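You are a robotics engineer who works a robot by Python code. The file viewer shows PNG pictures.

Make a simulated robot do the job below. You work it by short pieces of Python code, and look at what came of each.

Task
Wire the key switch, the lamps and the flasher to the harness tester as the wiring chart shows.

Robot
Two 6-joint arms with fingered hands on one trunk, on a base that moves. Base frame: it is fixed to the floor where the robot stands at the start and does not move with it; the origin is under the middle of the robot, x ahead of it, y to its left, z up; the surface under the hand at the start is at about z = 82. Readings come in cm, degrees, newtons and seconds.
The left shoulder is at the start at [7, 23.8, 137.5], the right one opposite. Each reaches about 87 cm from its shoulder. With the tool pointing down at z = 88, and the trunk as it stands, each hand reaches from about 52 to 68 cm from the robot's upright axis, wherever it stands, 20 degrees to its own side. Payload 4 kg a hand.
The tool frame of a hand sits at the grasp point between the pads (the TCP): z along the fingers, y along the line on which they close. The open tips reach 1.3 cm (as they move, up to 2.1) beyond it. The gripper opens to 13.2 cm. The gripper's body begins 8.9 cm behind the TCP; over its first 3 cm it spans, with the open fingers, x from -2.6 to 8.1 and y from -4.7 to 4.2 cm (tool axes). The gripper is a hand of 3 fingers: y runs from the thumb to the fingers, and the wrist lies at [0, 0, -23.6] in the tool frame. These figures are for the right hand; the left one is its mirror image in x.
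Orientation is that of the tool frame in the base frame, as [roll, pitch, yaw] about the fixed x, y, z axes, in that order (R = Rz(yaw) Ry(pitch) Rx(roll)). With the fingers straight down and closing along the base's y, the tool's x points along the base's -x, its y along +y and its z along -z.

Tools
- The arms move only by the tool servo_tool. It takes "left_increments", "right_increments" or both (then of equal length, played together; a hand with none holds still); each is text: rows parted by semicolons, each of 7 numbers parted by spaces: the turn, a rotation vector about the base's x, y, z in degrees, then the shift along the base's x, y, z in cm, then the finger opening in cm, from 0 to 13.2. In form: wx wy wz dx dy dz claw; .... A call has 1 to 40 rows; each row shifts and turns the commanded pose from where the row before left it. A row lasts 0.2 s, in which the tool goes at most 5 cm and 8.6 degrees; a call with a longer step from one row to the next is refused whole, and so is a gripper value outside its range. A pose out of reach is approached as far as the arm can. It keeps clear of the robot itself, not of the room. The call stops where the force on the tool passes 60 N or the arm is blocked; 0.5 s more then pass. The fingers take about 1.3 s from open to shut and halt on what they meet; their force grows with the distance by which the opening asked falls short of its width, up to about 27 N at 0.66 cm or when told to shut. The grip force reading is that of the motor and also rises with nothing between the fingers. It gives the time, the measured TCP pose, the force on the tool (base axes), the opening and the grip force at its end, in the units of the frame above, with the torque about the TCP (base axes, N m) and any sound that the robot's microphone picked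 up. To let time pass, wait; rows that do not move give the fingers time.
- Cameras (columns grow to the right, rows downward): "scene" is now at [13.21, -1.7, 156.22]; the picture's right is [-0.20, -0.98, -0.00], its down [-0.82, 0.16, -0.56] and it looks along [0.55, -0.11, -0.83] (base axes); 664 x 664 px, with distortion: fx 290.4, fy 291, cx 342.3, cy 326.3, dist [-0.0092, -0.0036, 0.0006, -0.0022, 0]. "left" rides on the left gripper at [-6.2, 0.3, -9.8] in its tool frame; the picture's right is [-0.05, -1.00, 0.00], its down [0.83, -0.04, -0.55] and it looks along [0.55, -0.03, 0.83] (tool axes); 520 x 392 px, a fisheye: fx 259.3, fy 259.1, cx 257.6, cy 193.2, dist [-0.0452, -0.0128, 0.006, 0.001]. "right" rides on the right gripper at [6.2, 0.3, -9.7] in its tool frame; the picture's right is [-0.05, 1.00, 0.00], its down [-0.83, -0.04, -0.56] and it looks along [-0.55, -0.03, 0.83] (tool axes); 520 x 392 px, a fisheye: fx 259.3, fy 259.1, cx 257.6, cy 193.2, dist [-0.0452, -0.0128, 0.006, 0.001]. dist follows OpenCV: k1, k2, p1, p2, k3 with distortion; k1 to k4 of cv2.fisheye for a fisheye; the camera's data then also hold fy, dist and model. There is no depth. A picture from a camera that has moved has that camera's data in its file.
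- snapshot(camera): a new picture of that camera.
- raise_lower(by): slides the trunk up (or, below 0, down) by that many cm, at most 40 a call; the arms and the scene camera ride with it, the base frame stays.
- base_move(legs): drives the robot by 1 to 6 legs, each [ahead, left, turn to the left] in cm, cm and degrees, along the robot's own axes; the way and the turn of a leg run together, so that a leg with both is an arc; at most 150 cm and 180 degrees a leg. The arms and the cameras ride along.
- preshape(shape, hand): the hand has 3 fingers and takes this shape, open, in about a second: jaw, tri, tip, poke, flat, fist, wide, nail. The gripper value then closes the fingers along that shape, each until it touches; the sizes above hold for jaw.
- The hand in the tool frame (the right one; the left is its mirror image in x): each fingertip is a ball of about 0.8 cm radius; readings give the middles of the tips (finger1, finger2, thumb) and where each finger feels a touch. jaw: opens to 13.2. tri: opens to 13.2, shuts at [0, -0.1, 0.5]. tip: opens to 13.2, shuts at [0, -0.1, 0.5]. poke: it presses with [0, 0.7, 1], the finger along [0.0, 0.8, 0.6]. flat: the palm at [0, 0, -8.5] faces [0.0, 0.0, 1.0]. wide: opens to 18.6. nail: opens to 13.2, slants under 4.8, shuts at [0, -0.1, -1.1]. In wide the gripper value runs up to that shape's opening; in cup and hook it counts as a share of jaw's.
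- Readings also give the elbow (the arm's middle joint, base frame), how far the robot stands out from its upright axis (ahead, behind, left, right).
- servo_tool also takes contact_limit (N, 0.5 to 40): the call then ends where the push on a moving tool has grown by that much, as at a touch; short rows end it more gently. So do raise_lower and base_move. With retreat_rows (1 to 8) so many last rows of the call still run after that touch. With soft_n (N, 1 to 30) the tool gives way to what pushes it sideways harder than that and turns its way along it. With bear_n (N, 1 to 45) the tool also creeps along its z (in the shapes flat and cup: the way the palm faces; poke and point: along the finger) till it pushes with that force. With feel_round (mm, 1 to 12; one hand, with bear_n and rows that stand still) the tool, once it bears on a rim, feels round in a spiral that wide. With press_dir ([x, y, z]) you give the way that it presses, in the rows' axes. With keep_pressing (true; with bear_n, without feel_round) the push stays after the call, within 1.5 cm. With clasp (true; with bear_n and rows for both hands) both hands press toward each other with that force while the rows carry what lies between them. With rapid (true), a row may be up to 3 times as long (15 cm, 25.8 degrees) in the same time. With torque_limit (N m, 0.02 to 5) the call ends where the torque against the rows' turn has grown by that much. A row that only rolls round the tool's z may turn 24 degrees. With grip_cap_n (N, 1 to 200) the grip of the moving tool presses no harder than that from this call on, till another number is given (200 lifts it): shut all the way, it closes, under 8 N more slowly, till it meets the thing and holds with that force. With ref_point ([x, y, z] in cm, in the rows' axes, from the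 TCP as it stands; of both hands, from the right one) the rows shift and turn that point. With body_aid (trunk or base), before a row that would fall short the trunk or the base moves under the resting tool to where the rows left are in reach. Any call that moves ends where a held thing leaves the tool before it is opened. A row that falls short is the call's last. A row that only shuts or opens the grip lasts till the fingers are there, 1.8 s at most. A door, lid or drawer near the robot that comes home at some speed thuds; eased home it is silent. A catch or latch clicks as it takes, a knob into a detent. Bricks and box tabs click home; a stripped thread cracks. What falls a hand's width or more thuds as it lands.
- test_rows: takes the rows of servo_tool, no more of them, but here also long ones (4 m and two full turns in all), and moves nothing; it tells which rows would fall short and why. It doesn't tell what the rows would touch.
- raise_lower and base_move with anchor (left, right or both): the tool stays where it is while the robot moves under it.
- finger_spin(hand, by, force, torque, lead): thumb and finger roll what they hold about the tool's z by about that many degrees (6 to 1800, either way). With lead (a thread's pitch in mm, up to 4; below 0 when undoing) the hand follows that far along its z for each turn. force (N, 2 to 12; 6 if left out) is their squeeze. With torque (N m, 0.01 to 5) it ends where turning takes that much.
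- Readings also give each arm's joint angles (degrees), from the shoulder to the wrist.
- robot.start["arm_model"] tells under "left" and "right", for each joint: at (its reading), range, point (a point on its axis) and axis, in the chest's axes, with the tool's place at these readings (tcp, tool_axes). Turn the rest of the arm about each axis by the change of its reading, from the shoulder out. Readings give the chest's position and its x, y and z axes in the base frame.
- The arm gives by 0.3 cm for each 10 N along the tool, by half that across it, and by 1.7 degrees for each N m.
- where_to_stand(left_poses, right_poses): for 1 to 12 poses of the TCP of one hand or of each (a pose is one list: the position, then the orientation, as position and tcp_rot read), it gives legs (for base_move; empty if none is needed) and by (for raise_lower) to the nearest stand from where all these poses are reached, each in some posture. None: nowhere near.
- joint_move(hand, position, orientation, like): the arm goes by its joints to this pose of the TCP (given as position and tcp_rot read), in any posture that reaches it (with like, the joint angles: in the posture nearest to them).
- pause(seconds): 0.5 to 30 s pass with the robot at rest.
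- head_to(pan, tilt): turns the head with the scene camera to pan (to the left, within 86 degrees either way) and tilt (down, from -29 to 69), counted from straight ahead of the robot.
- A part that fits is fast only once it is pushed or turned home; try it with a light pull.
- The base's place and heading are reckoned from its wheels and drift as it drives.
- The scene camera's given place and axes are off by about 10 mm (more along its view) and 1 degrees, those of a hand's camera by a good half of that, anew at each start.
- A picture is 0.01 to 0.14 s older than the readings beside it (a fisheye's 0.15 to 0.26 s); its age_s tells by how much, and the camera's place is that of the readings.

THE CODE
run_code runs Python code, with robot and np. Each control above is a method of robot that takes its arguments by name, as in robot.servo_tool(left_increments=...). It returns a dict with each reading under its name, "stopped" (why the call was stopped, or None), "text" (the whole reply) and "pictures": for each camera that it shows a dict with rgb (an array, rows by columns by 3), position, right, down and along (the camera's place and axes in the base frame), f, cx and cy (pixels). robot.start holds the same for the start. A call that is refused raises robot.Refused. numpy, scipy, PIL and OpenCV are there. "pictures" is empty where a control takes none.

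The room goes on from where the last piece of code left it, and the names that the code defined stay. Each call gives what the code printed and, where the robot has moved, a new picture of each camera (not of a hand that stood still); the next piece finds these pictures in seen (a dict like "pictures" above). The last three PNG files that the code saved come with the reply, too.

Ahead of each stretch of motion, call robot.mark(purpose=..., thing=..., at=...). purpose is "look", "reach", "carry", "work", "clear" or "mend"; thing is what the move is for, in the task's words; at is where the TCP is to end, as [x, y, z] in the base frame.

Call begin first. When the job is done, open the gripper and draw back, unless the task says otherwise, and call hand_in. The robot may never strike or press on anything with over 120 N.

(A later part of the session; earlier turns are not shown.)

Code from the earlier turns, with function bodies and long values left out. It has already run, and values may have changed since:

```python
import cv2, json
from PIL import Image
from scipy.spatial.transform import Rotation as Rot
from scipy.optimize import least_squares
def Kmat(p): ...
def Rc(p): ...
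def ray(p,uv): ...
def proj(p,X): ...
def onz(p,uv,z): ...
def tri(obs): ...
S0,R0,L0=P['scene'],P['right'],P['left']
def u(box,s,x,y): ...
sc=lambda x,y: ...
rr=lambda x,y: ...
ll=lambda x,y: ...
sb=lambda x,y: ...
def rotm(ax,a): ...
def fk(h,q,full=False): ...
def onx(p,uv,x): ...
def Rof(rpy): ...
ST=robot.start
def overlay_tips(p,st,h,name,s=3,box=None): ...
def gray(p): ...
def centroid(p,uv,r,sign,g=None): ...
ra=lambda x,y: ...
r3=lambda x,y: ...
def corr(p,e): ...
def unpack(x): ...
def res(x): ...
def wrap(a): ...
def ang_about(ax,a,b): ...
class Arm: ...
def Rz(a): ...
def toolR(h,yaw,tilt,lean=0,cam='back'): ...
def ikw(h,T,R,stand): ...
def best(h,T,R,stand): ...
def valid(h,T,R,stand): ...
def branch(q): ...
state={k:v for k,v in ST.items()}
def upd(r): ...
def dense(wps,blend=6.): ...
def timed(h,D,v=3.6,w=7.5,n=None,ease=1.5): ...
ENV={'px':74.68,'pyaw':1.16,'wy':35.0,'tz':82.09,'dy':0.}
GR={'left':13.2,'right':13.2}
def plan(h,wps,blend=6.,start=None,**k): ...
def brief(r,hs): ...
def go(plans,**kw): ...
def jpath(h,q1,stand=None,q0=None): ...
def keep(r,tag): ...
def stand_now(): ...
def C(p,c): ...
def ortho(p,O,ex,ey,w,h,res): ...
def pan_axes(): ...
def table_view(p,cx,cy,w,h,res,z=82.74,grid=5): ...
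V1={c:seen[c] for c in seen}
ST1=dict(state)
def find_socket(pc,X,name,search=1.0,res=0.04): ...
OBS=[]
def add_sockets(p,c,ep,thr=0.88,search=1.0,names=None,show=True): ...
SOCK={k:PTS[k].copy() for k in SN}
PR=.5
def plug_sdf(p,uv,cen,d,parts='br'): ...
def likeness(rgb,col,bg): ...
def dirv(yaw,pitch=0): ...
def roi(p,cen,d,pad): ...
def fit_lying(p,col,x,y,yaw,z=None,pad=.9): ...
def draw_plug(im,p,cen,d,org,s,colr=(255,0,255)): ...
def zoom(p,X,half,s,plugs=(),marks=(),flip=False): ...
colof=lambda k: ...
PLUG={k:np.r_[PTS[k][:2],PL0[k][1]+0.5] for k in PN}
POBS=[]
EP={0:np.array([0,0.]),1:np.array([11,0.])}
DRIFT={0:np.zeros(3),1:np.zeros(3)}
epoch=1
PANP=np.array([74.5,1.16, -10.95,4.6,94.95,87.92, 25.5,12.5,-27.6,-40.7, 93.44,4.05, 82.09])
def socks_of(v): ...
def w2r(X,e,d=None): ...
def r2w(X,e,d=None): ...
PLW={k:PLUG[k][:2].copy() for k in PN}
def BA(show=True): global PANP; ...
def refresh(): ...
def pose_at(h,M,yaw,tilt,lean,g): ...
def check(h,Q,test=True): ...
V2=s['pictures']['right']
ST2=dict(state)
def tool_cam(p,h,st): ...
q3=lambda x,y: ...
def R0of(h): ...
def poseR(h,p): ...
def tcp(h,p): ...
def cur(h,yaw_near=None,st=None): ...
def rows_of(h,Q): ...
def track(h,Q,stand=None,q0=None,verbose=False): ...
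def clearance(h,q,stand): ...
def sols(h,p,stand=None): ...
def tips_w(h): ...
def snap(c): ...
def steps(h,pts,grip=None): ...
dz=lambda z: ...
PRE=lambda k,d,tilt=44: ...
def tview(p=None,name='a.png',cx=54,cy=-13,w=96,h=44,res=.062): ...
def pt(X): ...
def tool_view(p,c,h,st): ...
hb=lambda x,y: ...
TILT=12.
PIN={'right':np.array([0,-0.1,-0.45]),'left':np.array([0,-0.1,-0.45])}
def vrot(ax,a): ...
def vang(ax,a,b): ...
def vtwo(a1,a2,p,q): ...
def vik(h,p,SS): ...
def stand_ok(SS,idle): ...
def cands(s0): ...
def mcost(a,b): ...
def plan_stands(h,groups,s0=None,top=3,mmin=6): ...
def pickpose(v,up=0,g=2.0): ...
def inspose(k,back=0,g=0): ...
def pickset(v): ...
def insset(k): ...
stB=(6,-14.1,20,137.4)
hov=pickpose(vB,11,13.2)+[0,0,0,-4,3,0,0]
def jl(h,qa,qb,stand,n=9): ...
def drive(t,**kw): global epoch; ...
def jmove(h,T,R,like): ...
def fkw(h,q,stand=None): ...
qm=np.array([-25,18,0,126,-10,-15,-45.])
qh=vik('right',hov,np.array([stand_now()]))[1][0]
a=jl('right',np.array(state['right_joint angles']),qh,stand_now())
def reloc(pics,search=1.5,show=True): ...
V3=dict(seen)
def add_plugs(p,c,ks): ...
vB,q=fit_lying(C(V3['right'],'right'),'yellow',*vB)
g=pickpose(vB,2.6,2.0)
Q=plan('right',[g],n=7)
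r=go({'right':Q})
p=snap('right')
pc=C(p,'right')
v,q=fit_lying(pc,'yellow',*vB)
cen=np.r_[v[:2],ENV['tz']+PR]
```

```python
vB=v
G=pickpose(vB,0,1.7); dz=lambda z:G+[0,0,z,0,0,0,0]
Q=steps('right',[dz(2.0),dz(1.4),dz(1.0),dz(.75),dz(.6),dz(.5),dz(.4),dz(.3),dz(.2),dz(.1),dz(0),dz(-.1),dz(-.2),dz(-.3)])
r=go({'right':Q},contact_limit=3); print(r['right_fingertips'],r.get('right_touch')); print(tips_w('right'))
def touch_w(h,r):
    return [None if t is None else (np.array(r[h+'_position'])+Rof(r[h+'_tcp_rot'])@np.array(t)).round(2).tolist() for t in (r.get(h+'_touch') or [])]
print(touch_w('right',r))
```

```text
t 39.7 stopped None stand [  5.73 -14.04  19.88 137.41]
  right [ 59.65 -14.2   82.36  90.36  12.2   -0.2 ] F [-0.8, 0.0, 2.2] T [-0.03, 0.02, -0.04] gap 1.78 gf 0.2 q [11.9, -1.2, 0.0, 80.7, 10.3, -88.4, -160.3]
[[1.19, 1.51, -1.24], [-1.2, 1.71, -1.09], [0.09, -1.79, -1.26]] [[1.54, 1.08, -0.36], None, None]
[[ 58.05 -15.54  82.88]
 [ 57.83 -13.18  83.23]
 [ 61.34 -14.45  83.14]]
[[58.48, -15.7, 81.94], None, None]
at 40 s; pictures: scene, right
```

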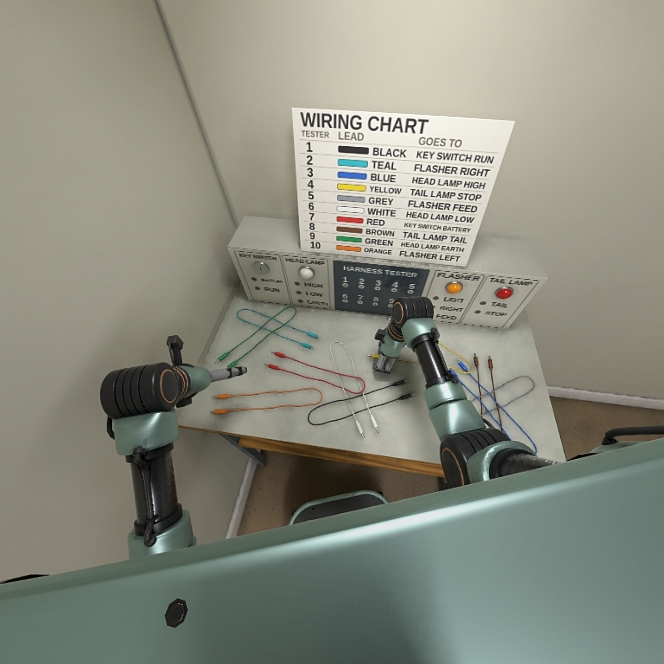

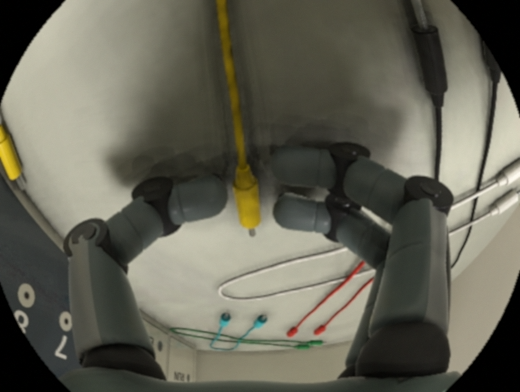

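```python
r=upd(robot.servo_tool(right_increments='0 0 0 0 0 0 0;0 0 0 0 0 0 0',grip_cap_n=6,bear_n=3,press_dir=[0,0,-1])); GR['right']=0; brief(r,['right']); print(r['right_fingertips'],r.get('right_touch')); print(tips_w('right'),touch_w('right',r))
p1=snap('right'); s1=dict(state)
robot.mark(purpose='carry',thing='yellow lead',at=tcp('right',inspose('STOP')).tolist())
c=np.r_[cur('right'),0]
Q=steps('right',[c+[0,0,z,0,0,0,0] for z in(.6,1.4,2.2,3)])
r=go({'right':Q}); print(r['right_fingertips'],r.get('right_touch'))
p2=snap('right'); s2=dict(state)
R1=Rof(s1['right_tcp_rot']);T1=np.array(s1['right_position']); ENV['tz']=82.0
vv,_=fit_lying(pc,'yellow',*vB); print(vv)
cen_t=R1.T@(np.r_[vv[:2],82.5]-T1); d_t=R1.T@dirv(vv[2]); print(cen_t,d_t)
Image.fromarray(np.hstack([zoom(tool_cam(p,'right',s),cen_t,55,6,[(cen_t,d_t)],np.array(s['right_fingertips'])) for p,s in((p1,s1),(p2,s2))])).save('a.png')
```

```text
t 41.0 stopped None stand [  5.7  -14.05  19.88 137.4 ]
  right [ 59.59 -14.33  82.46  90.36  12.2   -0.2 ] F [-1.1, -0.1, 2.4] T [-0.01, 0.0, 0.0] gap 0.29 gf 5.8 q [12.0, -1.2, 0.0, 80.7, 10.3, -88.4, -160.2]
[[1.17, 0.78, -1.09], [-1.16, 1.0, -1.02], [0.05, -1.2, -1.22]] [[1.19, 0.58, -0.61], [-0.9, 0.31, -0.39], [-0.17, -0.46, -0.71]]
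[[ 58.72 -15.62  82.84]
 [ 58.48 -13.33  83.26]
 [ 60.69 -14.54  83.21]] [[58.92, -15.54, 82.36], [59.17, -13.44, 82.59], [59.95, -14.22, 82.75]]
t 42.8 stopped None stand [  5.74 -14.04  19.88 137.4 ]
  right [ 59.78 -14.36  85.35  90.36  12.2   -0.2 ] F [-0.4, -0.2, -0.2] T [-0.02, 0.0, 0.01] gap 0.29 gf 4.3 q [12.0, -1.1, 0.0, 86.1, 10.4, -93.6, -159.3]
[[1.21, 0.86, -1.12], [-1.14, 0.98, -0.96], [0.06, -1.07, -1.19]] [[0.91, 0.3, -0.8], [-0.93, 0.4, -0.49], [-0.17, -0.48, -0.69]]
[ 59.58 -12.92  90.49]
[-1.39 -0.1  -0.19] [-0.98  0.    0.21]
at 43 s; pictures: scene, right, a.png
```

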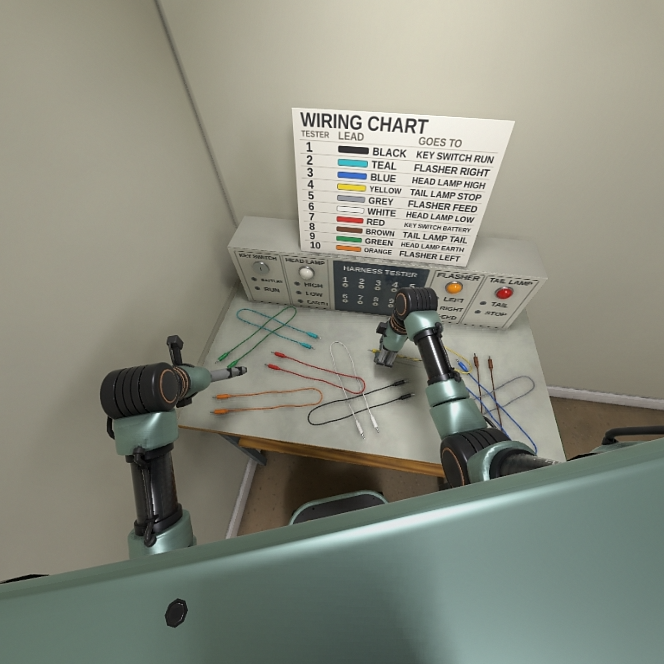

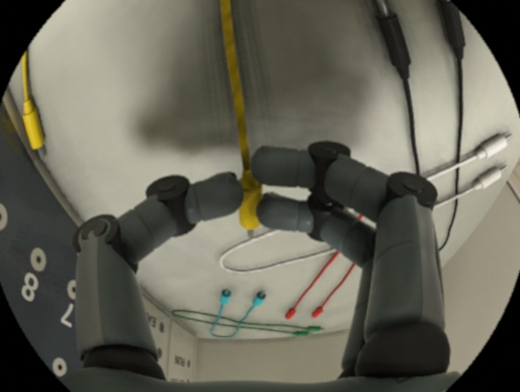

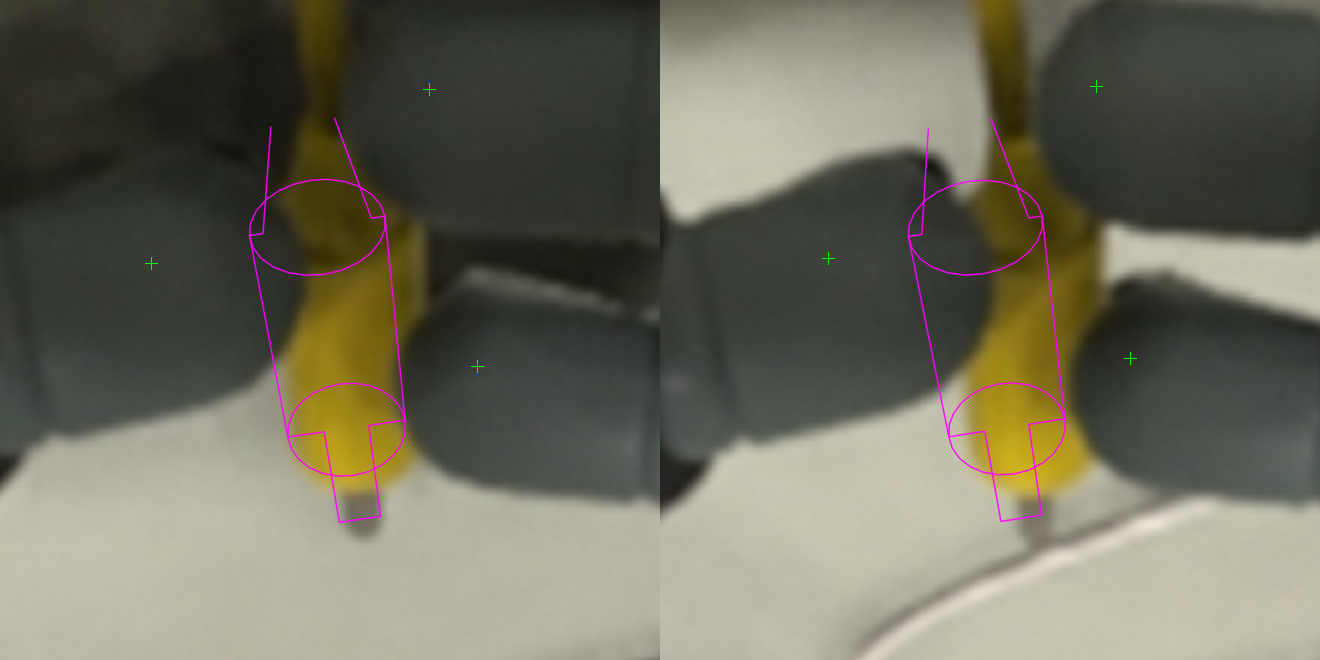

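```python
EXTRA=[lambda pts,tz,D:(tz-81.98)/.04]; tipobs=[]
add_sockets(p,'right',epoch,.9,.6); add_sockets(p2,'right',epoch,.9,.6)
BA()
def finger_mask(tc,uv,tips,rad=.86):
    D=ray(tc,uv); o=tc['position']; m=np.zeros(len(uv),bool)
    for t in np.array(tips):
        sg=np.sign(t[1])
        for k in np.arange(.25,3,.25):
            X=t+np.array([0,sg*k,-.25*k])-o; m|=np.linalg.norm(X-(D@X)[:,None]*D,axis=1)<rad
    return m
def dir_t(h,yaw,pitch):   # plug axis in tool axes from its yaw and pitch relative to the nominal grip
    return poseR(h,[0,0,0,0,TILT,0]).T@dirv(yaw,pitch)
def hold_pose(h,w):
    Rn=poseR(h,[0,0,0,0,TILT,0]); d=dirv(w[3],w[4]); pin=np.array([0,w[1],w[2]])
    return PIN[h]+Rn.T@(pin+d*w[0]),Rn.T@d
def fit_held(p,h,st,col,w0=(1.3,0,0,0,0),hprior=(0,.12),pin=True):
    tc=tool_cam(p,h,st); w=np.array(w0,float); tips=st[h+'_fingertips']; k=tc['f']/10.5
    for it,pd in enumerate((.7,.4)):
        cen,d=hold_pose(h,w); uv=roi(tc,cen,d,pd); uv=uv[~finger_mask(tc,uv,tips)]
        D=ray(tc,uv); X=tc['position']+D*((cen-tc['position'])@np.cross(np.cross(d,cen-tc['position']),d)/(D@np.cross(np.cross(d,cen-tc['position']),d)))[:,None]
        uv=uv[(X-cen)@d>-2.6]
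        px=p['rgb'][uv[:,1].astype(int),uv[:,0].astype(int)]; bg=np.array([150,150,135.]); f=likeness(px,col,bg); bl=(.12 if it==0 else .035)*k
        def rs(w):
            cen,d=hold_pose(h,w); m=1/(1+np.exp(np.clip(plug_sdf(tc,uv,cen,d,'brc')/bl*1.7,-30,30)))
            return np.r_[(m*(m@f)/(m@m+1e-9)-f)/.5,(w[2]-hprior[0])/hprior[1],w[4]/6]
        s=least_squares(rs,w,x_scale=[1,1,1,20,20],max_nfev=25); w=s.x
    return w,1-np.sum((s.fun[:-2]*.5)**2)/np.sum(f**2)
def held_img(p,h,st,w,half=50,s=7,marks=()):
    cen,d=hold_pose(h,w); return zoom(tool_cam(p,h,st),cen+d*.3,half,s,[(cen,d)],marks)
w1,q1=fit_held(p1,'right',s1,'yellow'); w2,q2=fit_held(p2,'right',s2,'yellow'); print(w1,q1,w2,q2)
Image.fromarray(np.hstack([held_img(p1,'right',s1,w1),held_img(p2,'right',s2,w2)])).save('a.png')
vv,_=fit_lying(C(p,'right'),'yellow',*vB); print('lying',vv, 'pinch point at closing',cur('right',st=s1))
```

```text
right 2 8(0.96 -0.02 +0.09) LOW(0.98 -0.24 +0.07)
right 2 2(0.93 -0.06 +0.18) 8(0.97 -0.09 +0.21)
rms per view [('r', 0, 0.3), ('s', 1, 0.2), ('r', 1, 0.5), ('l', 1, 0.3), ('r', 1, 0.4), ('r', 1, 0.6), ('s', 2, 0.3), ('r', 2, 0.6), ('r', 2, 0.3), ('r', 2, 0.5), ('l', 0, 0.3), ('l', 2, 0.2)]
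scene [-0.76  0.03 -0.53  0.33 -0.56 -0.4 ] +- [0.27 0.26 0.23 0.17 0.19 0.15]
right [ 0.36  0.34  0.19 -0.24  0.37  1.02] +- [0.12 0.07 0.09 0.08 0.13 0.14]
left [-0.4   0.02  0.39 -0.    0.11 -0.1 ] +- [0.16 0.17 0.12 0.19 0.15 0.19]
panel [ 74.28   1.24 -10.78   4.61  94.94  87.9   25.7   12.67 -27.38 -40.41  93.41   4.06  81.98] +- [0.15 0.19 0.13 0.02 0.06 0.06 0.2  0.17 0.13 0.15 0.06 0.02 0.04]
drift [0.1  0.08 0.07]
[ 1.03  0.23  0.04 -0.77  9.7 ] 0.9393300109075714 [ 1.27  0.5  -0.21 -5.3  13.88] 0.8869235645045327
lying [ 59.56 -13.02  90.66] pinch point at closing [ 59.59 -14.33  82.46  90.36  12.2   -0.2 ]
at 43 s; pictures: a.png
```

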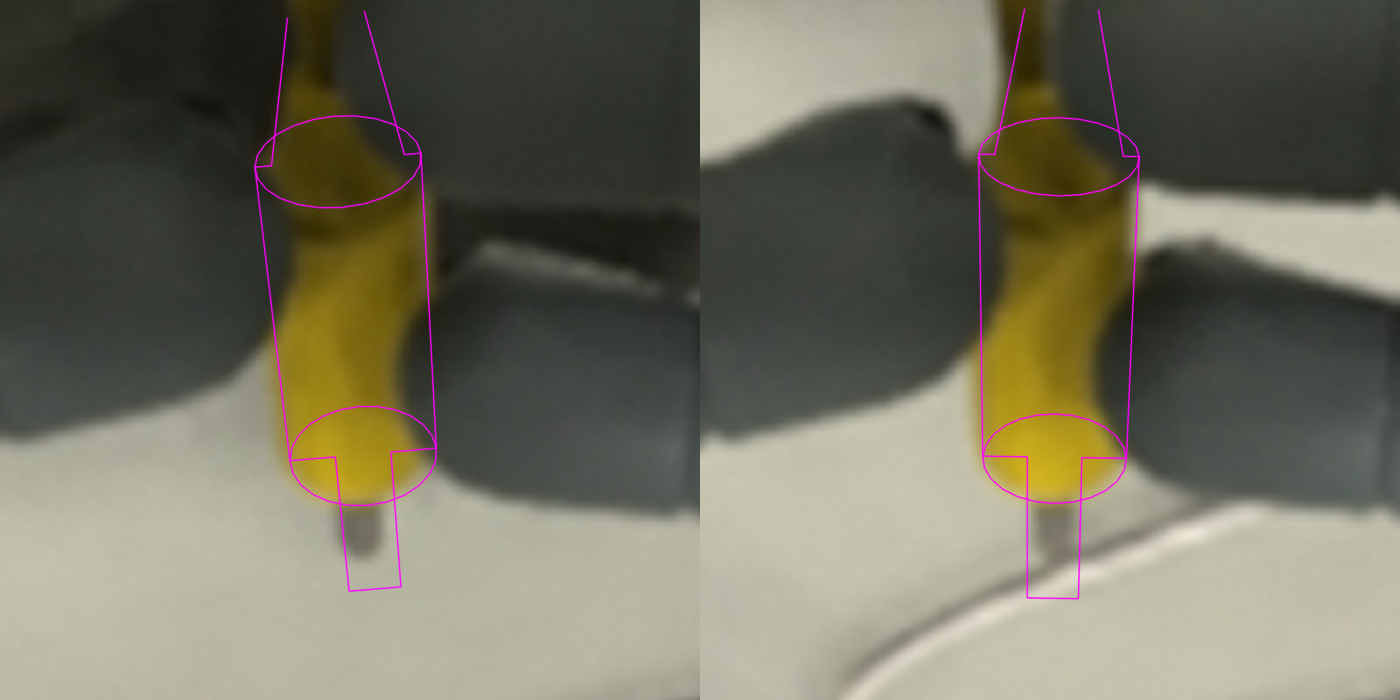

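```python
def unz(p,X,half,s,xy): 
    org=np.round(proj(p,X)).astype(int)-half; return org+(np.array(xy,float)+.5)/s-.5
pcl=C(p,'right'); cenl=np.r_[vv[:2],ENV['tz']+PR]; dl=dirv(vv[2])
KP={}
for n,xy,hh in(('tip',(446,476),.1),('front',(440,423),.5),('neck',(412,230),.35),('tail',(407,143),-.2)):
    X=onz(pcl,unz(pc,cen+[0,0,1.8],85,5,xy),cenl[2]+hh); print(n,(X-cenl)@dl,(X-cenl)@np.cross([0,0,1],dl)); KP[n]=((X-cenl)@dl,hh)
best_=[]
for x in(52,54,56,58):
  for y in(-28,-25,-22,-19):
    for yaw in(70,80,90):
      for tilt in(28,35,42,50):
        top=np.array([x,y,132,yaw,tilt,0,0.]); m,q=vik('right',top,np.array([stand_now()]))
        if m[0]>10 and q[0][1]<72: best_.append((x,y,yaw,tilt,m[0].round(),q[0].round()))
for a in best_[:14]: print(*a)
```

```text
tip 2.5342129511750744 -0.006774283432562474
front 1.2397357695926365 0.02591735686226819
neck -1.3120074702644082 -0.03500762699239499
tail -1.9906428184564156 -0.02352191942690968
52 -25 90 35 15.0 [  38.   67.    0.  126.  112. -100. -107.]
52 -22 90 42 16.0 [  35.   67.    0.  128.  112.  -91. -107.]
52 -19 80 42 11.0 [  40.   52.    0.  133.   98. -100.  -89.]
52 -19 90 42 10.0 [  41.   48.    0.  128.  101. -105.  -99.]
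52 -19 90 50 15.0 [  30.   67.    0.  129.  112.  -80. -109.]
54 -25 80 35 17.0 [ 38.  67.   0. 127. 106. -98. -99.]
54 -22 80 42 15.0 [ 34.  68.   0. 129. 106. -88. -99.]
54 -22 90 42 17.0 [  38.   59.    0.  124.  107.  -98. -107.]
54 -19 80 42 11.0 [  41.   48.    0.  129.   95. -104.  -92.]
54 -19 80 50 12.0 [  28.   70.    0.  132.  106.  -74. -100.]
54 -19 90 50 19.0 [  33.   59.    0.  125.  107.  -88. -109.]
56 -28 90 35 12.0 [  38.   68.    0.  117.  111. -103. -115.]
56 -25 70 35 14.0 [  40.   63.    0.  127.   99. -101.  -89.]
56 -25 90 42 22.0 [  34.   68.    0.  119.  112.  -93. -116.]
at 43 s; pictures: none, as the robot has not moved
```

```python
KP={'tip':(2.53,.1),'front':(1.24,.5),'neck':(-1.31,.35),'tail':(-1.99,-.2)}
top=[54,-25,132,80,35,0,0]
Qall=plan('right',[[57.5,-18,102,86,16,0,0],top],blend=12,v=3.2); print(track('right',Qall))
Q=plan('right',[[58.2,-17,98,87,15,0,0]],v=3); assert check('right',Q)
r=go({'right':Q},grip_cap_n=12); print(r['right_fingertips'],r.get('right_touch'))
p3=snap('right'); s3=dict(state)
def grid(im,step=50):
    im=im.copy()
    for x in range(0,im.shape[1],step): cv2.line(im,(x,0),(x,5),(0,255,255),1)
    for y in range(0,im.shape[0],step): cv2.line(im,(0,y),(5,y),(0,255,255),1)
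    return im
HC=lambda h:hold_pose(h,[1.5,0,0,0,0])[0]
def bright(im,g=.7): return (255*(im/255.)**g).astype(np.uint8)
def hz(p,h,st,w=None): return bright(zoom(tool_cam(p,h,st),HC(h),50,7,[] if w is None else [hold_pose(h,w)]))
Image.fromarray(np.hstack([hz(p2,'right',s2),hz(p3,'right',s3)])).save('a.png')
```

```text
{'margin': -6.7, 'clear': (6.8, 'fin/table'), 'jump': 9, 'q': [38, 66, 0, 126, 105, -99, -99], 'n': 17}
right {'margin': 1.7, 'clear': (6.7, 'fin/table'), 'jump': 6, 'q': [13, 5, 0, 108, 21, -113, -149], 'n': 6}
t 44.4 stopped None stand [  5.74 -14.07  19.88 137.4 ]
  right [ 57.95 -17.04  97.89  87.05  14.7   -0.19] F [0.3, -0.2, 0.4] T [-0.01, -0.01, -0.02] gap 0.19 gf 7.9 q [11.9, 4.5, 0.0, 109.2, 19.7, -113.9, -148.7]
[[1.18, 0.74, -1.08], [-1.14, 0.98, -0.96], [0.06, -1.07, -1.19]] [[0.85, 0.21, -0.83], [-0.95, 0.45, -0.39], [-0.29, -0.46, -0.58]]
at 44 s; pictures: scene, right, a.png
```

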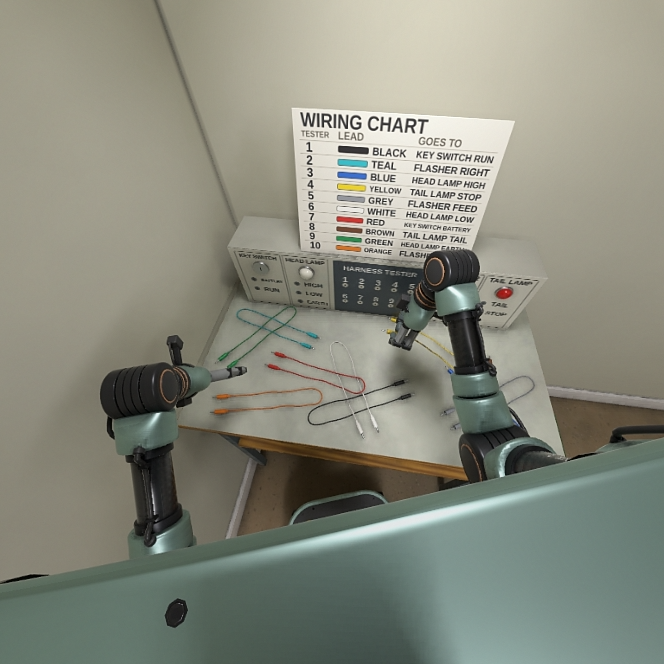

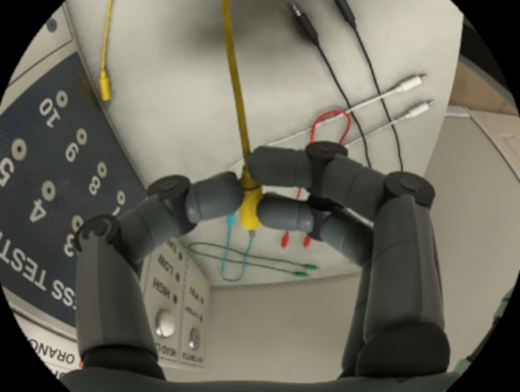

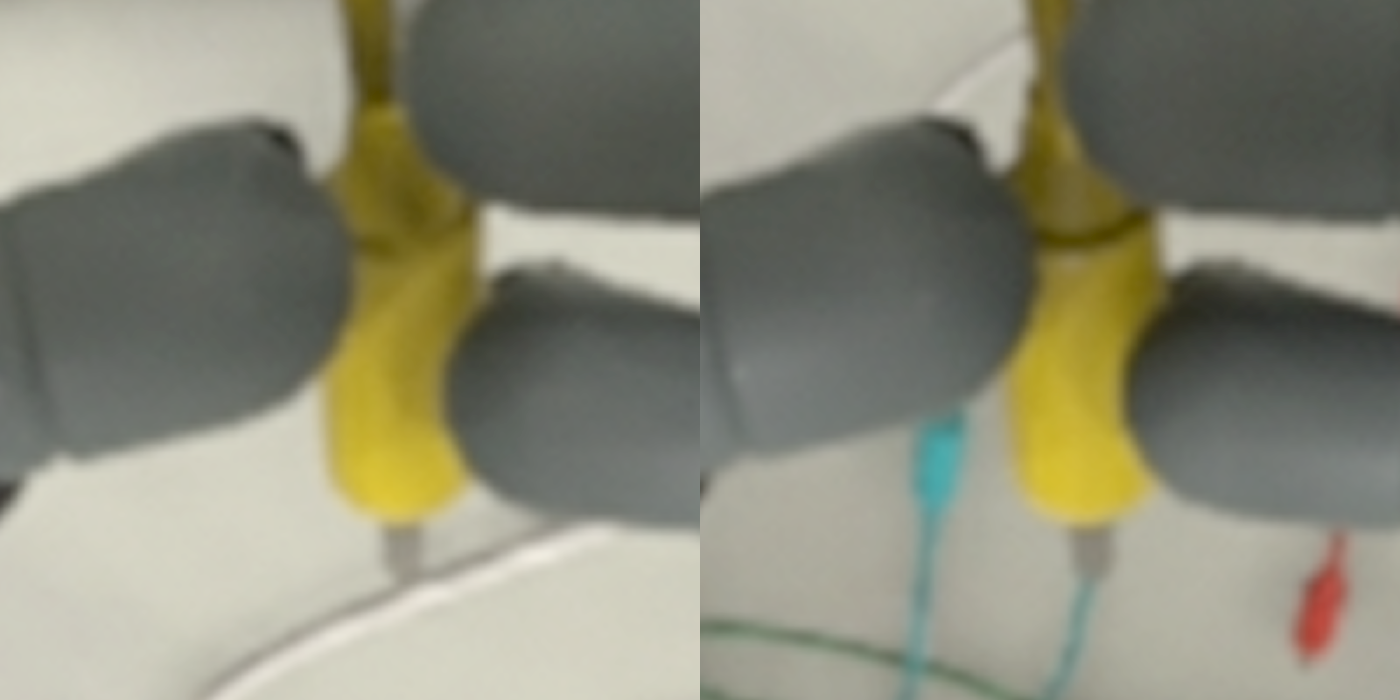

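```python
cand=[]
for mid in([56,-22,106,80,32,0,0],[56,-24,106,76,30,0,0],[56,-22,108,80,38,0,0],[56,-24,112,80,36,0,0]):
    Q=plan('right',[mid,[54,-25,132,80,36,0,0]],blend=12,v=3.2); t=track('right',Q); print(t); cand.append((t['margin'],Q))
Q=max(cand,key=lambda a:a[0])[1]; assert check('right',Q)
r=go({'right':Q}); print(r['right_fingertips'],r.get('right_touch'))
p4=snap('right'); s4=dict(state)
Image.fromarray(np.hstack([hz(p3,'right',s3),hz(p4,'right',s4)])).save('b.png')
ps=tview(cx=58,cy=-28,w=64,h=36,res=.06)
```

```text
{'margin': 1.9, 'clear': (11.2, 'thumb/panel'), 'jump': 15, 'q': [36, 69, 0, 127, 107, -95, -100], 'n': 13}
{'margin': -999.0, 'clear': (11.2, 'thumb/panel'), 'jump': 17, 'q': [36, 69, 0, 127, 107, -95, -100], 'n': 13}
{'margin': -999.0, 'clear': (11.2, 'thumb/panel'), 'jump': 19, 'q': [36, 69, 0, 127, 107, -95, -100], 'n': 13}
{'margin': -999.0, 'clear': (11.1, 'thumb/panel'), 'jump': 20, 'q': [36, 69, 0, 127, 107, -95, -100], 'n': 13}
right {'margin': 1.9, 'clear': (11.2, 'thumb/panel'), 'jump': 15, 'q': [36, 69, 0, 127, 107, -95, -100], 'n': 13}
t 49.6 stopped None stand [  5.99 -14.09  19.88 137.46]
  right [ 54.1  -25.08 132.14  80.13  35.8    0.32] F [0.2, -0.4, 0.2] T [-0.01, 0.01, 0.01] gap 0.1 gf 8.3 q [37.1, 68.3, 0.0, 126.6, 107.1, -96.2, -99.4]
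[[1.18, 0.74, -1.08], [-1.14, 0.98, -0.96], [0.06, -1.07, -1.19]] [[0.81, 0.19, -0.75], [-0.82, 0.39, -0.35], [-0.06, -0.46, -0.62]]
at 50 s; pictures: scene, right, b.png, a.png
```

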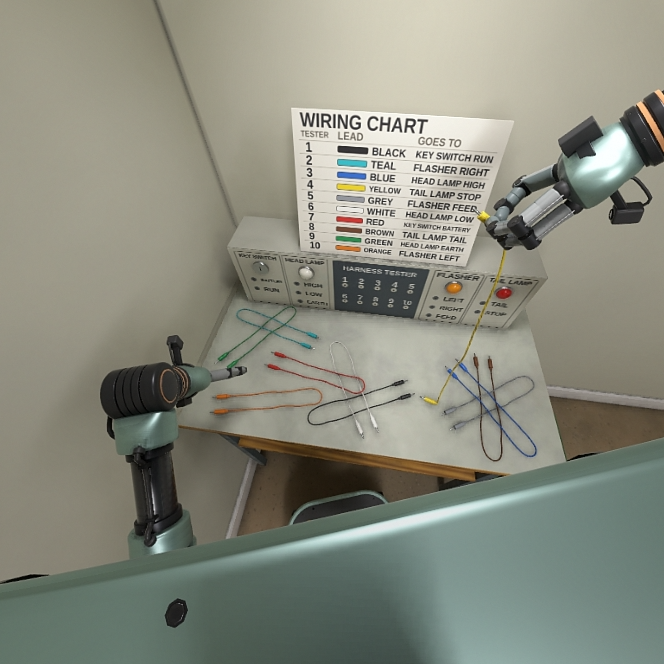

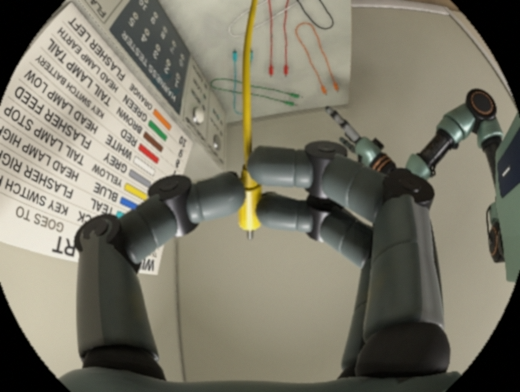

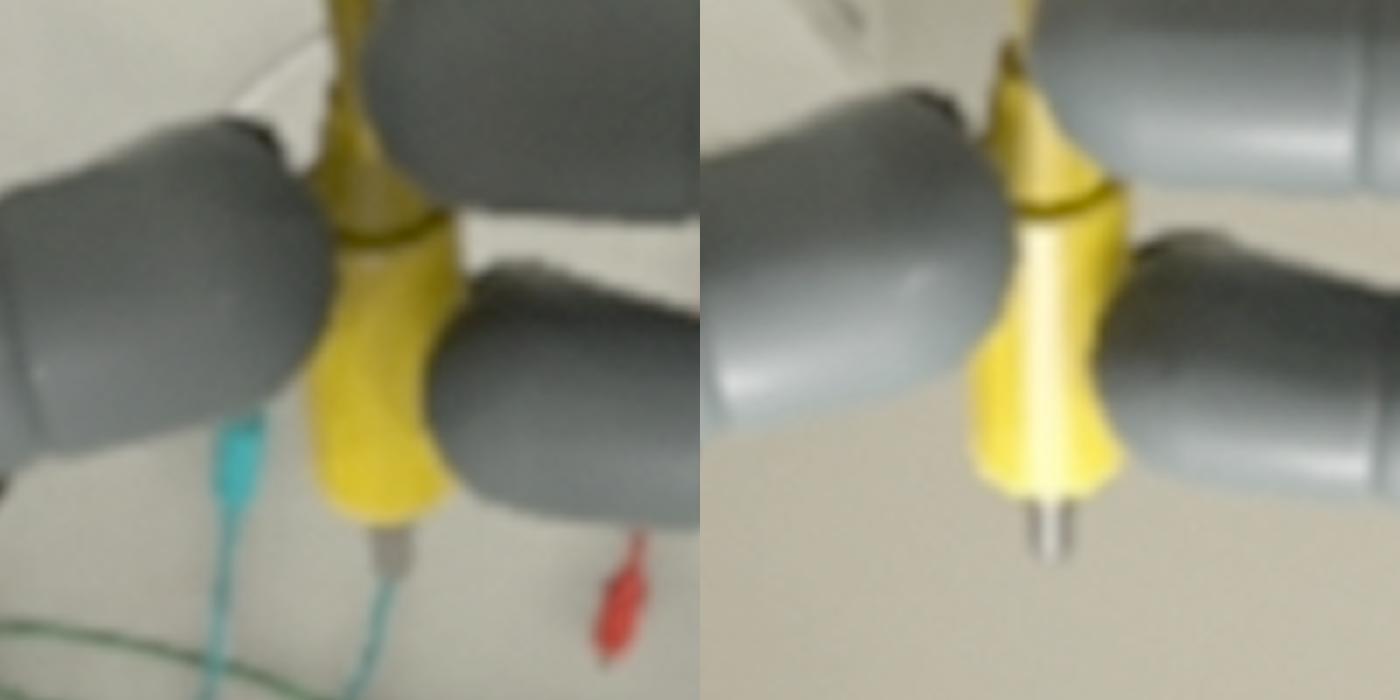

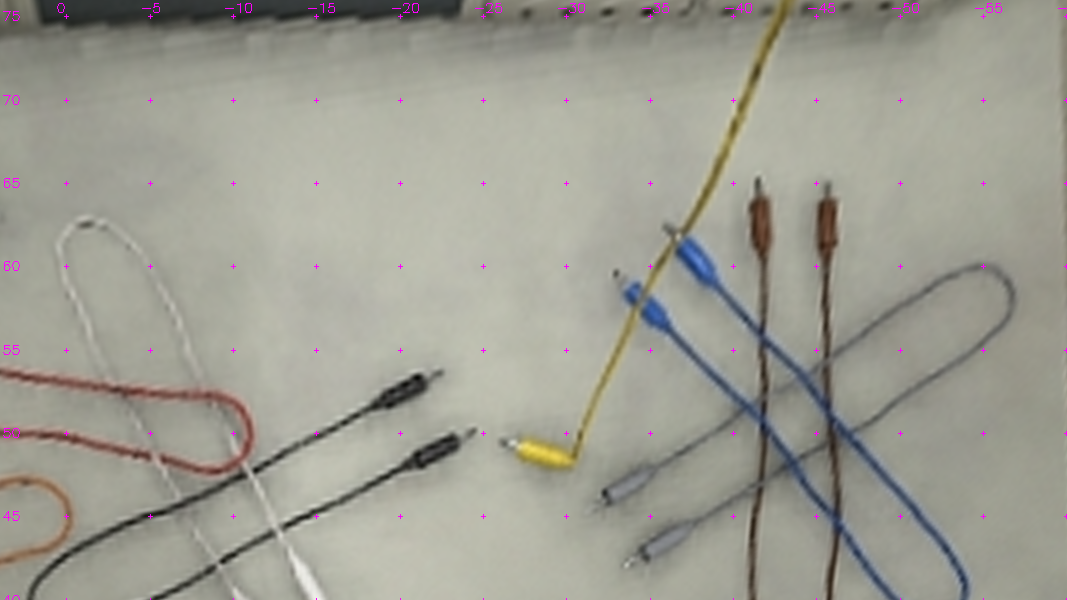

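```python
def raw_tc(p,h,st):
    R=Rof(st[h+'_tcp_rot']); T=np.array(st[h+'_position']); return R.T@(p['position']-T),R.T@Rc(p)
for h,prs in(('right',[(R0,ST),(V1['right'],ST1),(V2,ST2),(p1,s1),(p2,s2),(p3,s3),(p4,s4)]),('left',[(L0,ST),(V1['left'],ST1)])):
    for p_,s_ in prs:
        a,b=raw_tc(p_,h,s_); print(h,a,np.degrees(Rot.from_matrix(raw_tc(prs[0][0],h,prs[0][1])[1].T@b).as_rotvec()))
TC={'right':raw_tc(R0,'right',ST),'left':raw_tc(L0,'left',ST)}
def tool_cam(p,h,st=None):
    q=dict(p); q['position']=TC[h][0]; q['right'],q['down'],q['along']=TC[h][1].T; return C(q,h)
def tool_from(p,h):
    R=Rc(p)@TC[h][1].T; return p['position']-R@TC[h][0],R
T4,R4=tool_from(p4,'right'); print(T4,s4['right_position'])
pcs=C(ps,'scene'); Xc=T4+R4@HC('right')
Image.fromarray(np.hstack([zoom(pcs,Xc,28,12)[:672,:672],hz(p4,'right',s4)[:672]])).save('a.png')
```

```text
right [ 6.36  0.25 -9.77] [0. 0. 0.]
right [ 6.32  0.5  -9.92] [0.03 0.19 0.21]
right [ 6.19  0.33 -9.83] [-0.21 -0.04  0.15]
right [ 6.16  0.39 -9.78] [-0.12  0.19  0.13]
right [ 6.18  0.54 -9.9 ] [-0.17  0.21  0.11]
right [ 6.14  0.4  -9.89] [-0.14  0.13  0.12]
right [ 6.22  0.24 -9.68] [-0.09 -0.03  0.13]
left [-6.22  0.29 -9.77] [0. 0. 0.]
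left [-6.29  0.13 -9.78] [ 0.06  0.11 -0.06]
[ 54.08 -24.63 131.8 ] [54.04, -24.8, 131.78]
at 50 s; pictures: a.png
```

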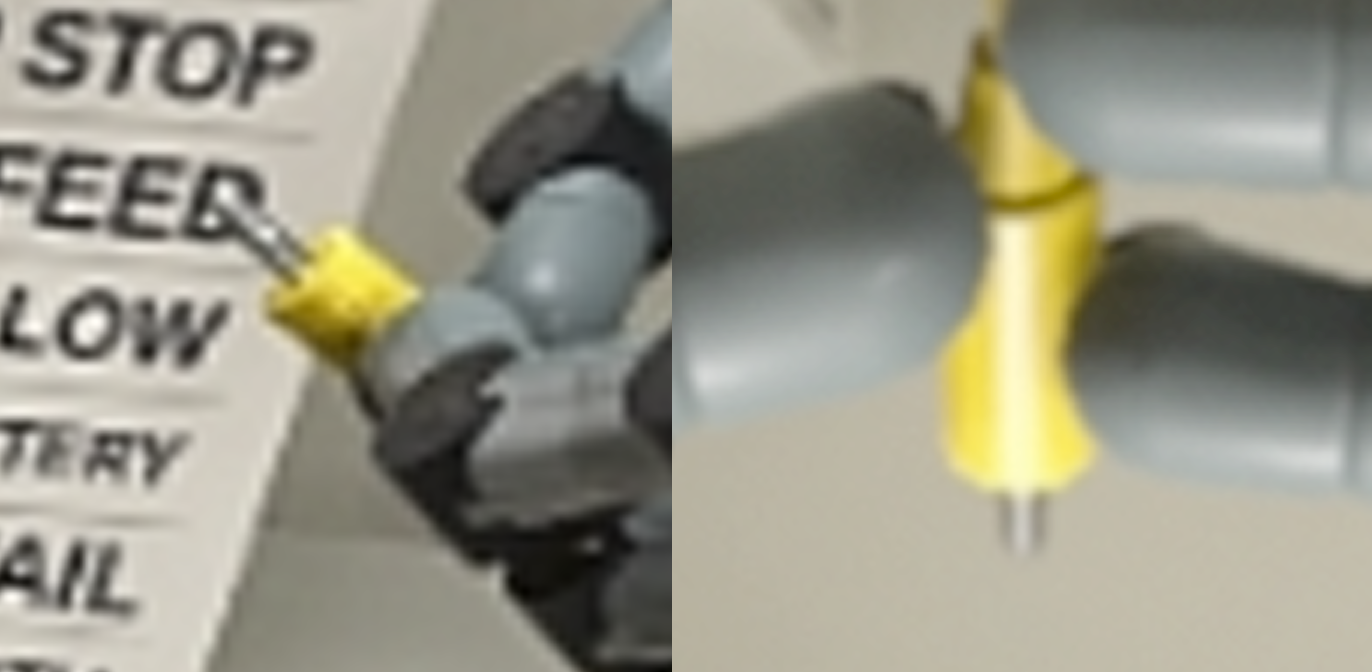

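```python
zoomc=dict(tool_cam(p4,'right'))  # as drawn last
px_old=lambda xy:unz(zoomc,HC('right'),50,7,xy)
kp4={'tip':px_old((1022-672,557)),'front':px_old((1016-672,490)),'neck':px_old((1008-672,207))}
TC['right']=(np.array([6.22,.33,-9.75]),TC['right'][1]@Rot.from_rotvec(np.radians([-.1,.1,.11])).as_matrix())
TC['left']=(np.array([-6.23,.29,-9.77]),TC['left'][1]@Rot.from_rotvec(np.radians([.03,.05,-.03])).as_matrix())
def sync(h):
    p=snap(h); T,R=tool_from(p,h); state[h+'_position']=T.tolist(); state[h+'_tcp_rot']=Rot.from_matrix(R).as_euler('xyz',degrees=True).tolist(); return p
def kp_pts(h,w):
    cen,d=hold_pose(h,w); up=dir_t(h,w[3],w[4]+90); return {n:cen+d*s+up*hh for n,(s,hh) in KP.items()}
def fit_kp(p,h,kp,hprior=(0,.1),sprior=(1.25,.4),pprior=(0,6)):
    tc=tool_cam(p,h)
    def rs(w):
        X=kp_pts(h,w); return np.concatenate([(proj(tc,X[n])-kp[n])/([.5,.5] if n in('tip','front') else [1.2,.7]) for n in kp]+[[(w[2]-hprior[0])/hprior[1],(w[0]-sprior[0])/sprior[1],(w[4]-pprior[0])/pprior[1],w[3]/10]])
    s=least_squares(rs,[1.25,0,0,0,0],x_scale=[1,1,1,20,20]); return s.x,s.fun
for hp in(-.2,0,.2):
    w,f=fit_kp(p4,'right',kp4,(hp,.02)); cen,d=hold_pose('right',w); T4,R4=tool_from(p4,'right')
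    print(w,f,'scene px of tip, face',[(proj(pcs,T4+R4@(cen+d*s_))-(np.round(proj(pcs,Xc))-28)+.5)*12 for s_ in(2.55,1.2)])
print('seen at (222,203),(305,270)')
```

```text
[ 1.43  0.11 -0.2  -3.33  2.95] [-0.2  -0.3   0.3   0.39 -0.24 -0.18  0.01  0.44  0.49 -0.33] scene px of tip, face [array([182. , 219.6]), array([273.11, 294.48])]
[ 1.23  0.12 -0.   -3.36  1.99] [-0.21 -0.49  0.3   0.71 -0.24 -0.29 -0.03 -0.06  0.33 -0.34] scene px of tip, face [array([204.51, 221.72]), array([297.27, 295.35])]
[ 1.02  0.12  0.2  -3.38  1.01] [-0.22 -0.69  0.32  1.06 -0.24 -0.4  -0.08 -0.58  0.17 -0.34] scene px of tip, face [array([228.01, 223.93]), array([322.48, 296.26])]
seen at (222,203),(305,270)
at 50 s; pictures: none, as the robot has not moved
```

```python
def aim(h,w,X,back,lean=0,kp=.5):
    p=np.r_[0,0,0,ENV['pyaw']-w[3],TILT-kp*w[4],lean,0]; cen,d=hold_pose(h,w)
    p[:3]=np.array(X)-dirv(ENV['pyaw'])*back-poseR(h,p)@(cen+d*2.55-PIN[h]); return p
wH,f=fit_kp(p4,'right',kp4,(.08,.05)); print(wH)
sync('right'); pre=aim('right',wH,SOCK['STOP'],2.0)
cand=[]
for m1,m2 in(([63,-27,118,55,28,0,0],[65,-39,102,15,15,0,0]),([63,-27,116,65,26,0,0],[65,-39,102,25,15,0,0]),([64,-29,116,55,22,0,0],[65,-40,101,15,14,0,0])):
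    Q=plan('right',[m1,m2,pre],blend=8,v=3.2); t=track('right',Q); print(t); cand.append((t['margin'],Q))
Q=max(cand,key=lambda a:a[0])[1]; assert check('right',Q)
r=go({'right':Q}); print(r['right_fingertips'],r.get('right_touch'))
p5=sync('right'); print(cur('right'),pre)
reloc({'right':p5},.8)
def ins_img(p,h,w,k,s=7,half=62):
    T,R=tool_from(p,h); tc=tool_cam(p,h); return bright(zoom(tc,hold_pose(h,[3,0,0,0,0])[0],half,s,[] if w is None else [hold_pose(h,w)],[R.T@(SOCK[k]-T)]))
Image.fromarray(np.hstack([ins_img(p5,'right',None,'STOP')[:,90:780],ins_img(p5,'right',wH,'STOP')[:,90:780]])).save('a.png')
```

```text
[ 1.15  0.12  0.07 -3.37  1.63]
{'margin': 17.0, 'clear': (4.2, 'fin/panel'), 'jump': 7, 'q': [10, 34, 0, 84, 31, -84, -78], 'n': 18}
{'margin': 15.7, 'clear': (4.2, 'fin/panel'), 'jump': 7, 'q': [10, 34, 0, 84, 31, -84, -78], 'n': 18}
{'margin': 11.4, 'clear': (4.2, 'fin/panel'), 'jump': 7, 'q': [10, 34, 0, 84, 31, -84, -78], 'n': 18}
right {'margin': 17.0, 'clear': (4.2, 'fin/panel'), 'jump': 7, 'q': [10, 34, 0, 84, 31, -84, -78], 'n': 18}
t 57.7 stopped None stand [  6.01 -14.06  19.88 137.46]
  right [ 69.09 -40.84  89.09   5.22  11.4    0.1 ] F [-0.1, 0.7, -0.6] T [-0.01, 0.0, 0.03] gap 0.04 gf 8.2 q [8.7, 34.7, 0.0, 85.1, 32.1, -83.4, -78.1]
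[[1.16, 0.75, -1.12], [-1.13, 0.86, -0.88], [0.06, -1.07, -1.19]] [[0.71, 0.18, -0.51], [-0.93, 0.4, -0.32], [-0.29, -0.64, -0.64]]
[ 69.07 -40.87  89.15   5.14  11.48   0.05] [ 69.33 -40.8   89.22   4.53  11.19   0.     0.  ]
reloc n 6 drift [ 0.07  0.2  -0.05] change [-0.03  0.12 -0.12] rms 1.2
at 58 s; pictures: scene, right, a.png
```

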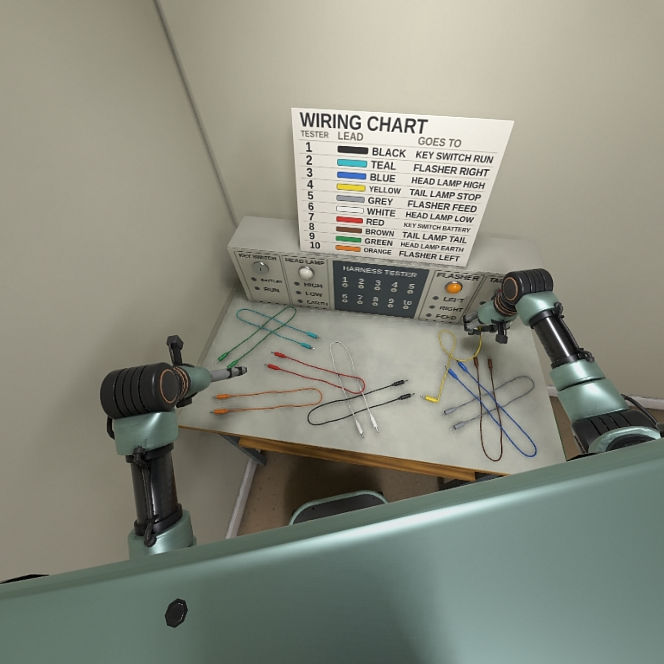

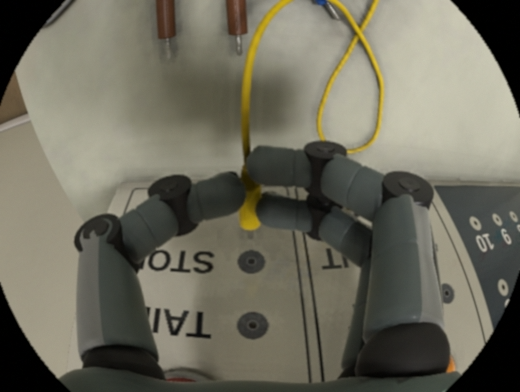

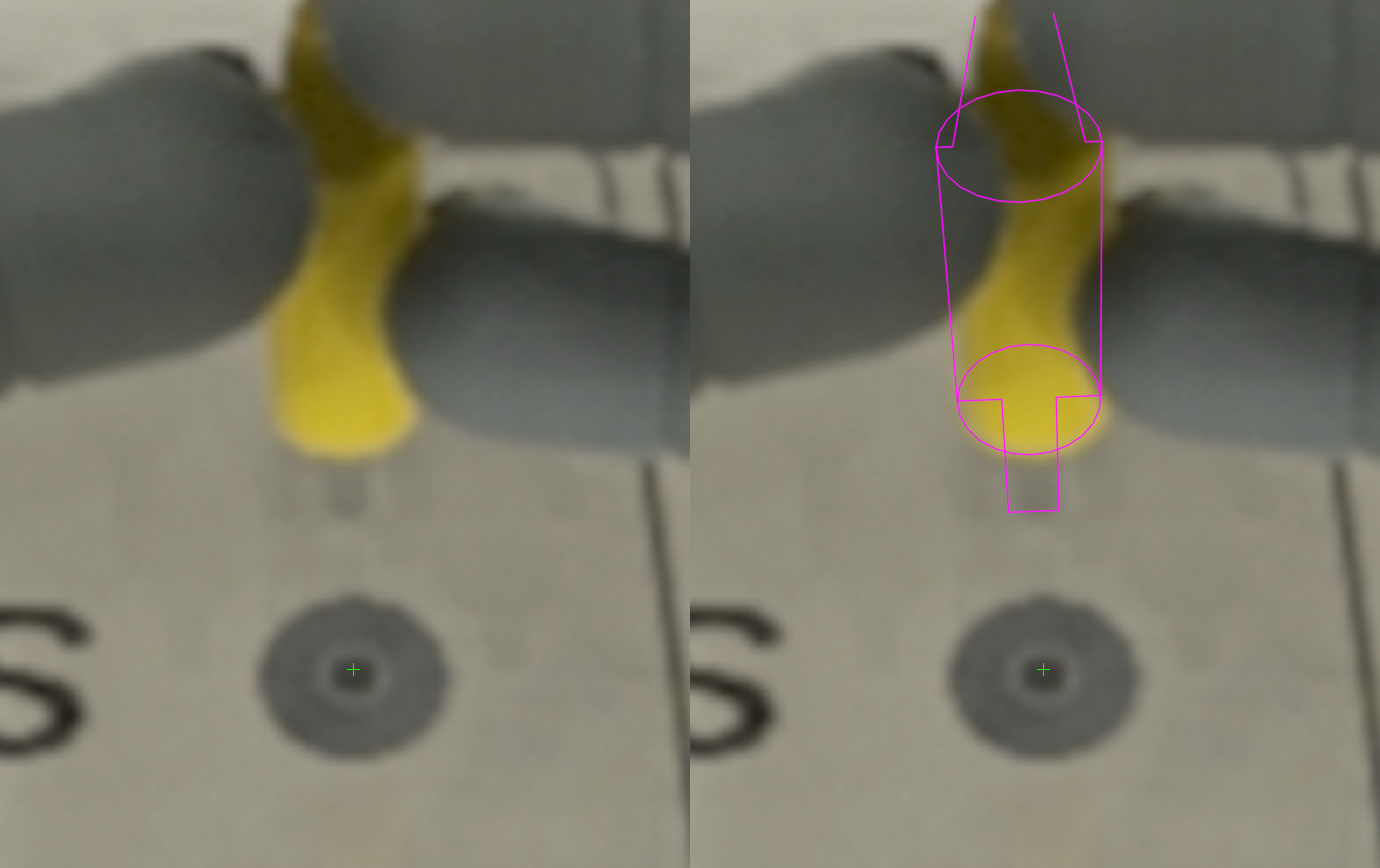

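```python
def kpx(h,p,d,s=7,half=62,x0=90):
    tc=tool_cam(p,h); return {n:unz(tc,hold_pose(h,[3,0,0,0,0])[0],half,s,(xy[0]+x0,xy[1])) for n,xy in d.items()}
def sock_local(p,h,k):
    f=find_socket(C(p,h),SOCK[k],k,.5); 
    if f is None or f[1]<.85: print('socket not seen',f); return SOCK[k]
    print('socket',k,f[2],'vs',SOCK[k],round(f[1],2)); return f[2]
def tip_rel(h,w,X):
    R=Rof(state[h+'_tcp_rot']); T=np.array(state[h+'_position']); cen,d=hold_pose(h,w); return Rz(-ENV['pyaw'])@(T+R@(cen+d*2.55)-X)
wH,f=fit_kp(p5,'right',kpx('right',p5,{'tip':(347,517),'front':(344,460),'neck':(336,183)}),(.08,.05)); print(wH,f)
XS=sock_local(p5,'right','STOP'); print('tip rel',tip_rel('right',wH,XS))
robot.mark(purpose='work',thing='yellow lead into TAIL LAMP STOP',at=tcp('right',aim('right',wH,XS,-1.35)).tolist())
Q=steps('right',[aim('right',wH,XS,b) for b in(1.6,1.1,.7,.4,.2,0,-.2,-.4,-.6,-.8,-1.0,-1.2,-1.4,-1.55)])
r=go({'right':Q},contact_limit=7); print(r['text'].split('head pan')[1]); print(r['right_fingertips'],r.get('right_touch'))
p6=sync('right'); print('tip rel',tip_rel('right',wH,XS))
Image.fromarray(np.hstack([ins_img(p6,'right',None,'STOP')[:,90:780],ins_img(p6,'right',wH,'STOP')[:,90:780]])[:700]).save('a.png')
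```

```text
[ 1.24  0.16  0.08 -3.6   0.15] [-0.    0.01  0.02 -0.01 -0.04  0.01 -0.   -0.03  0.02 -0.36]
socket STOP [ 75.1  -40.54  89.42] vs [ 75.1  -40.54  89.35] 0.98
tip rel [-2.26 -0.02 -0.21]
t 60.5 stopped stopped in row 11 (right hand): the force on the tool changed by as much as was asked; the commanded pose now lies on the row's line, as far along as the tool got stand [  5.99 -14.05  19.88 137.46]
  right [ 72.08 -40.64  89.29   4.72  11.9   -0.39] F [-1.4, -1.0, 0.0] T [0.04, -0.01, -0.01] gap 0.02 gf 12.4 q [14.8, 32.3, 0.0, 78.4, 29.0, -83.1, -81.0]
, tilt: [-11.2, 56.1]
stopped in row 11 (right hand): the force on the tool changed by as much as was asked; the commanded pose now lies on the row's line, as far along as the tool got
[[1.16, 0.75, -1.12], [-1.13, 0.86, -0.88], [0.06, -1.07, -1.19]] [[0.76, 0.18, -0.62], [-1.06, 0.39, -0.28], [-0.27, -0.62, -0.48]]
tip rel [ 0.53 -0.03 -0.01]
at 61 s; pictures: scene, right, a.png
```

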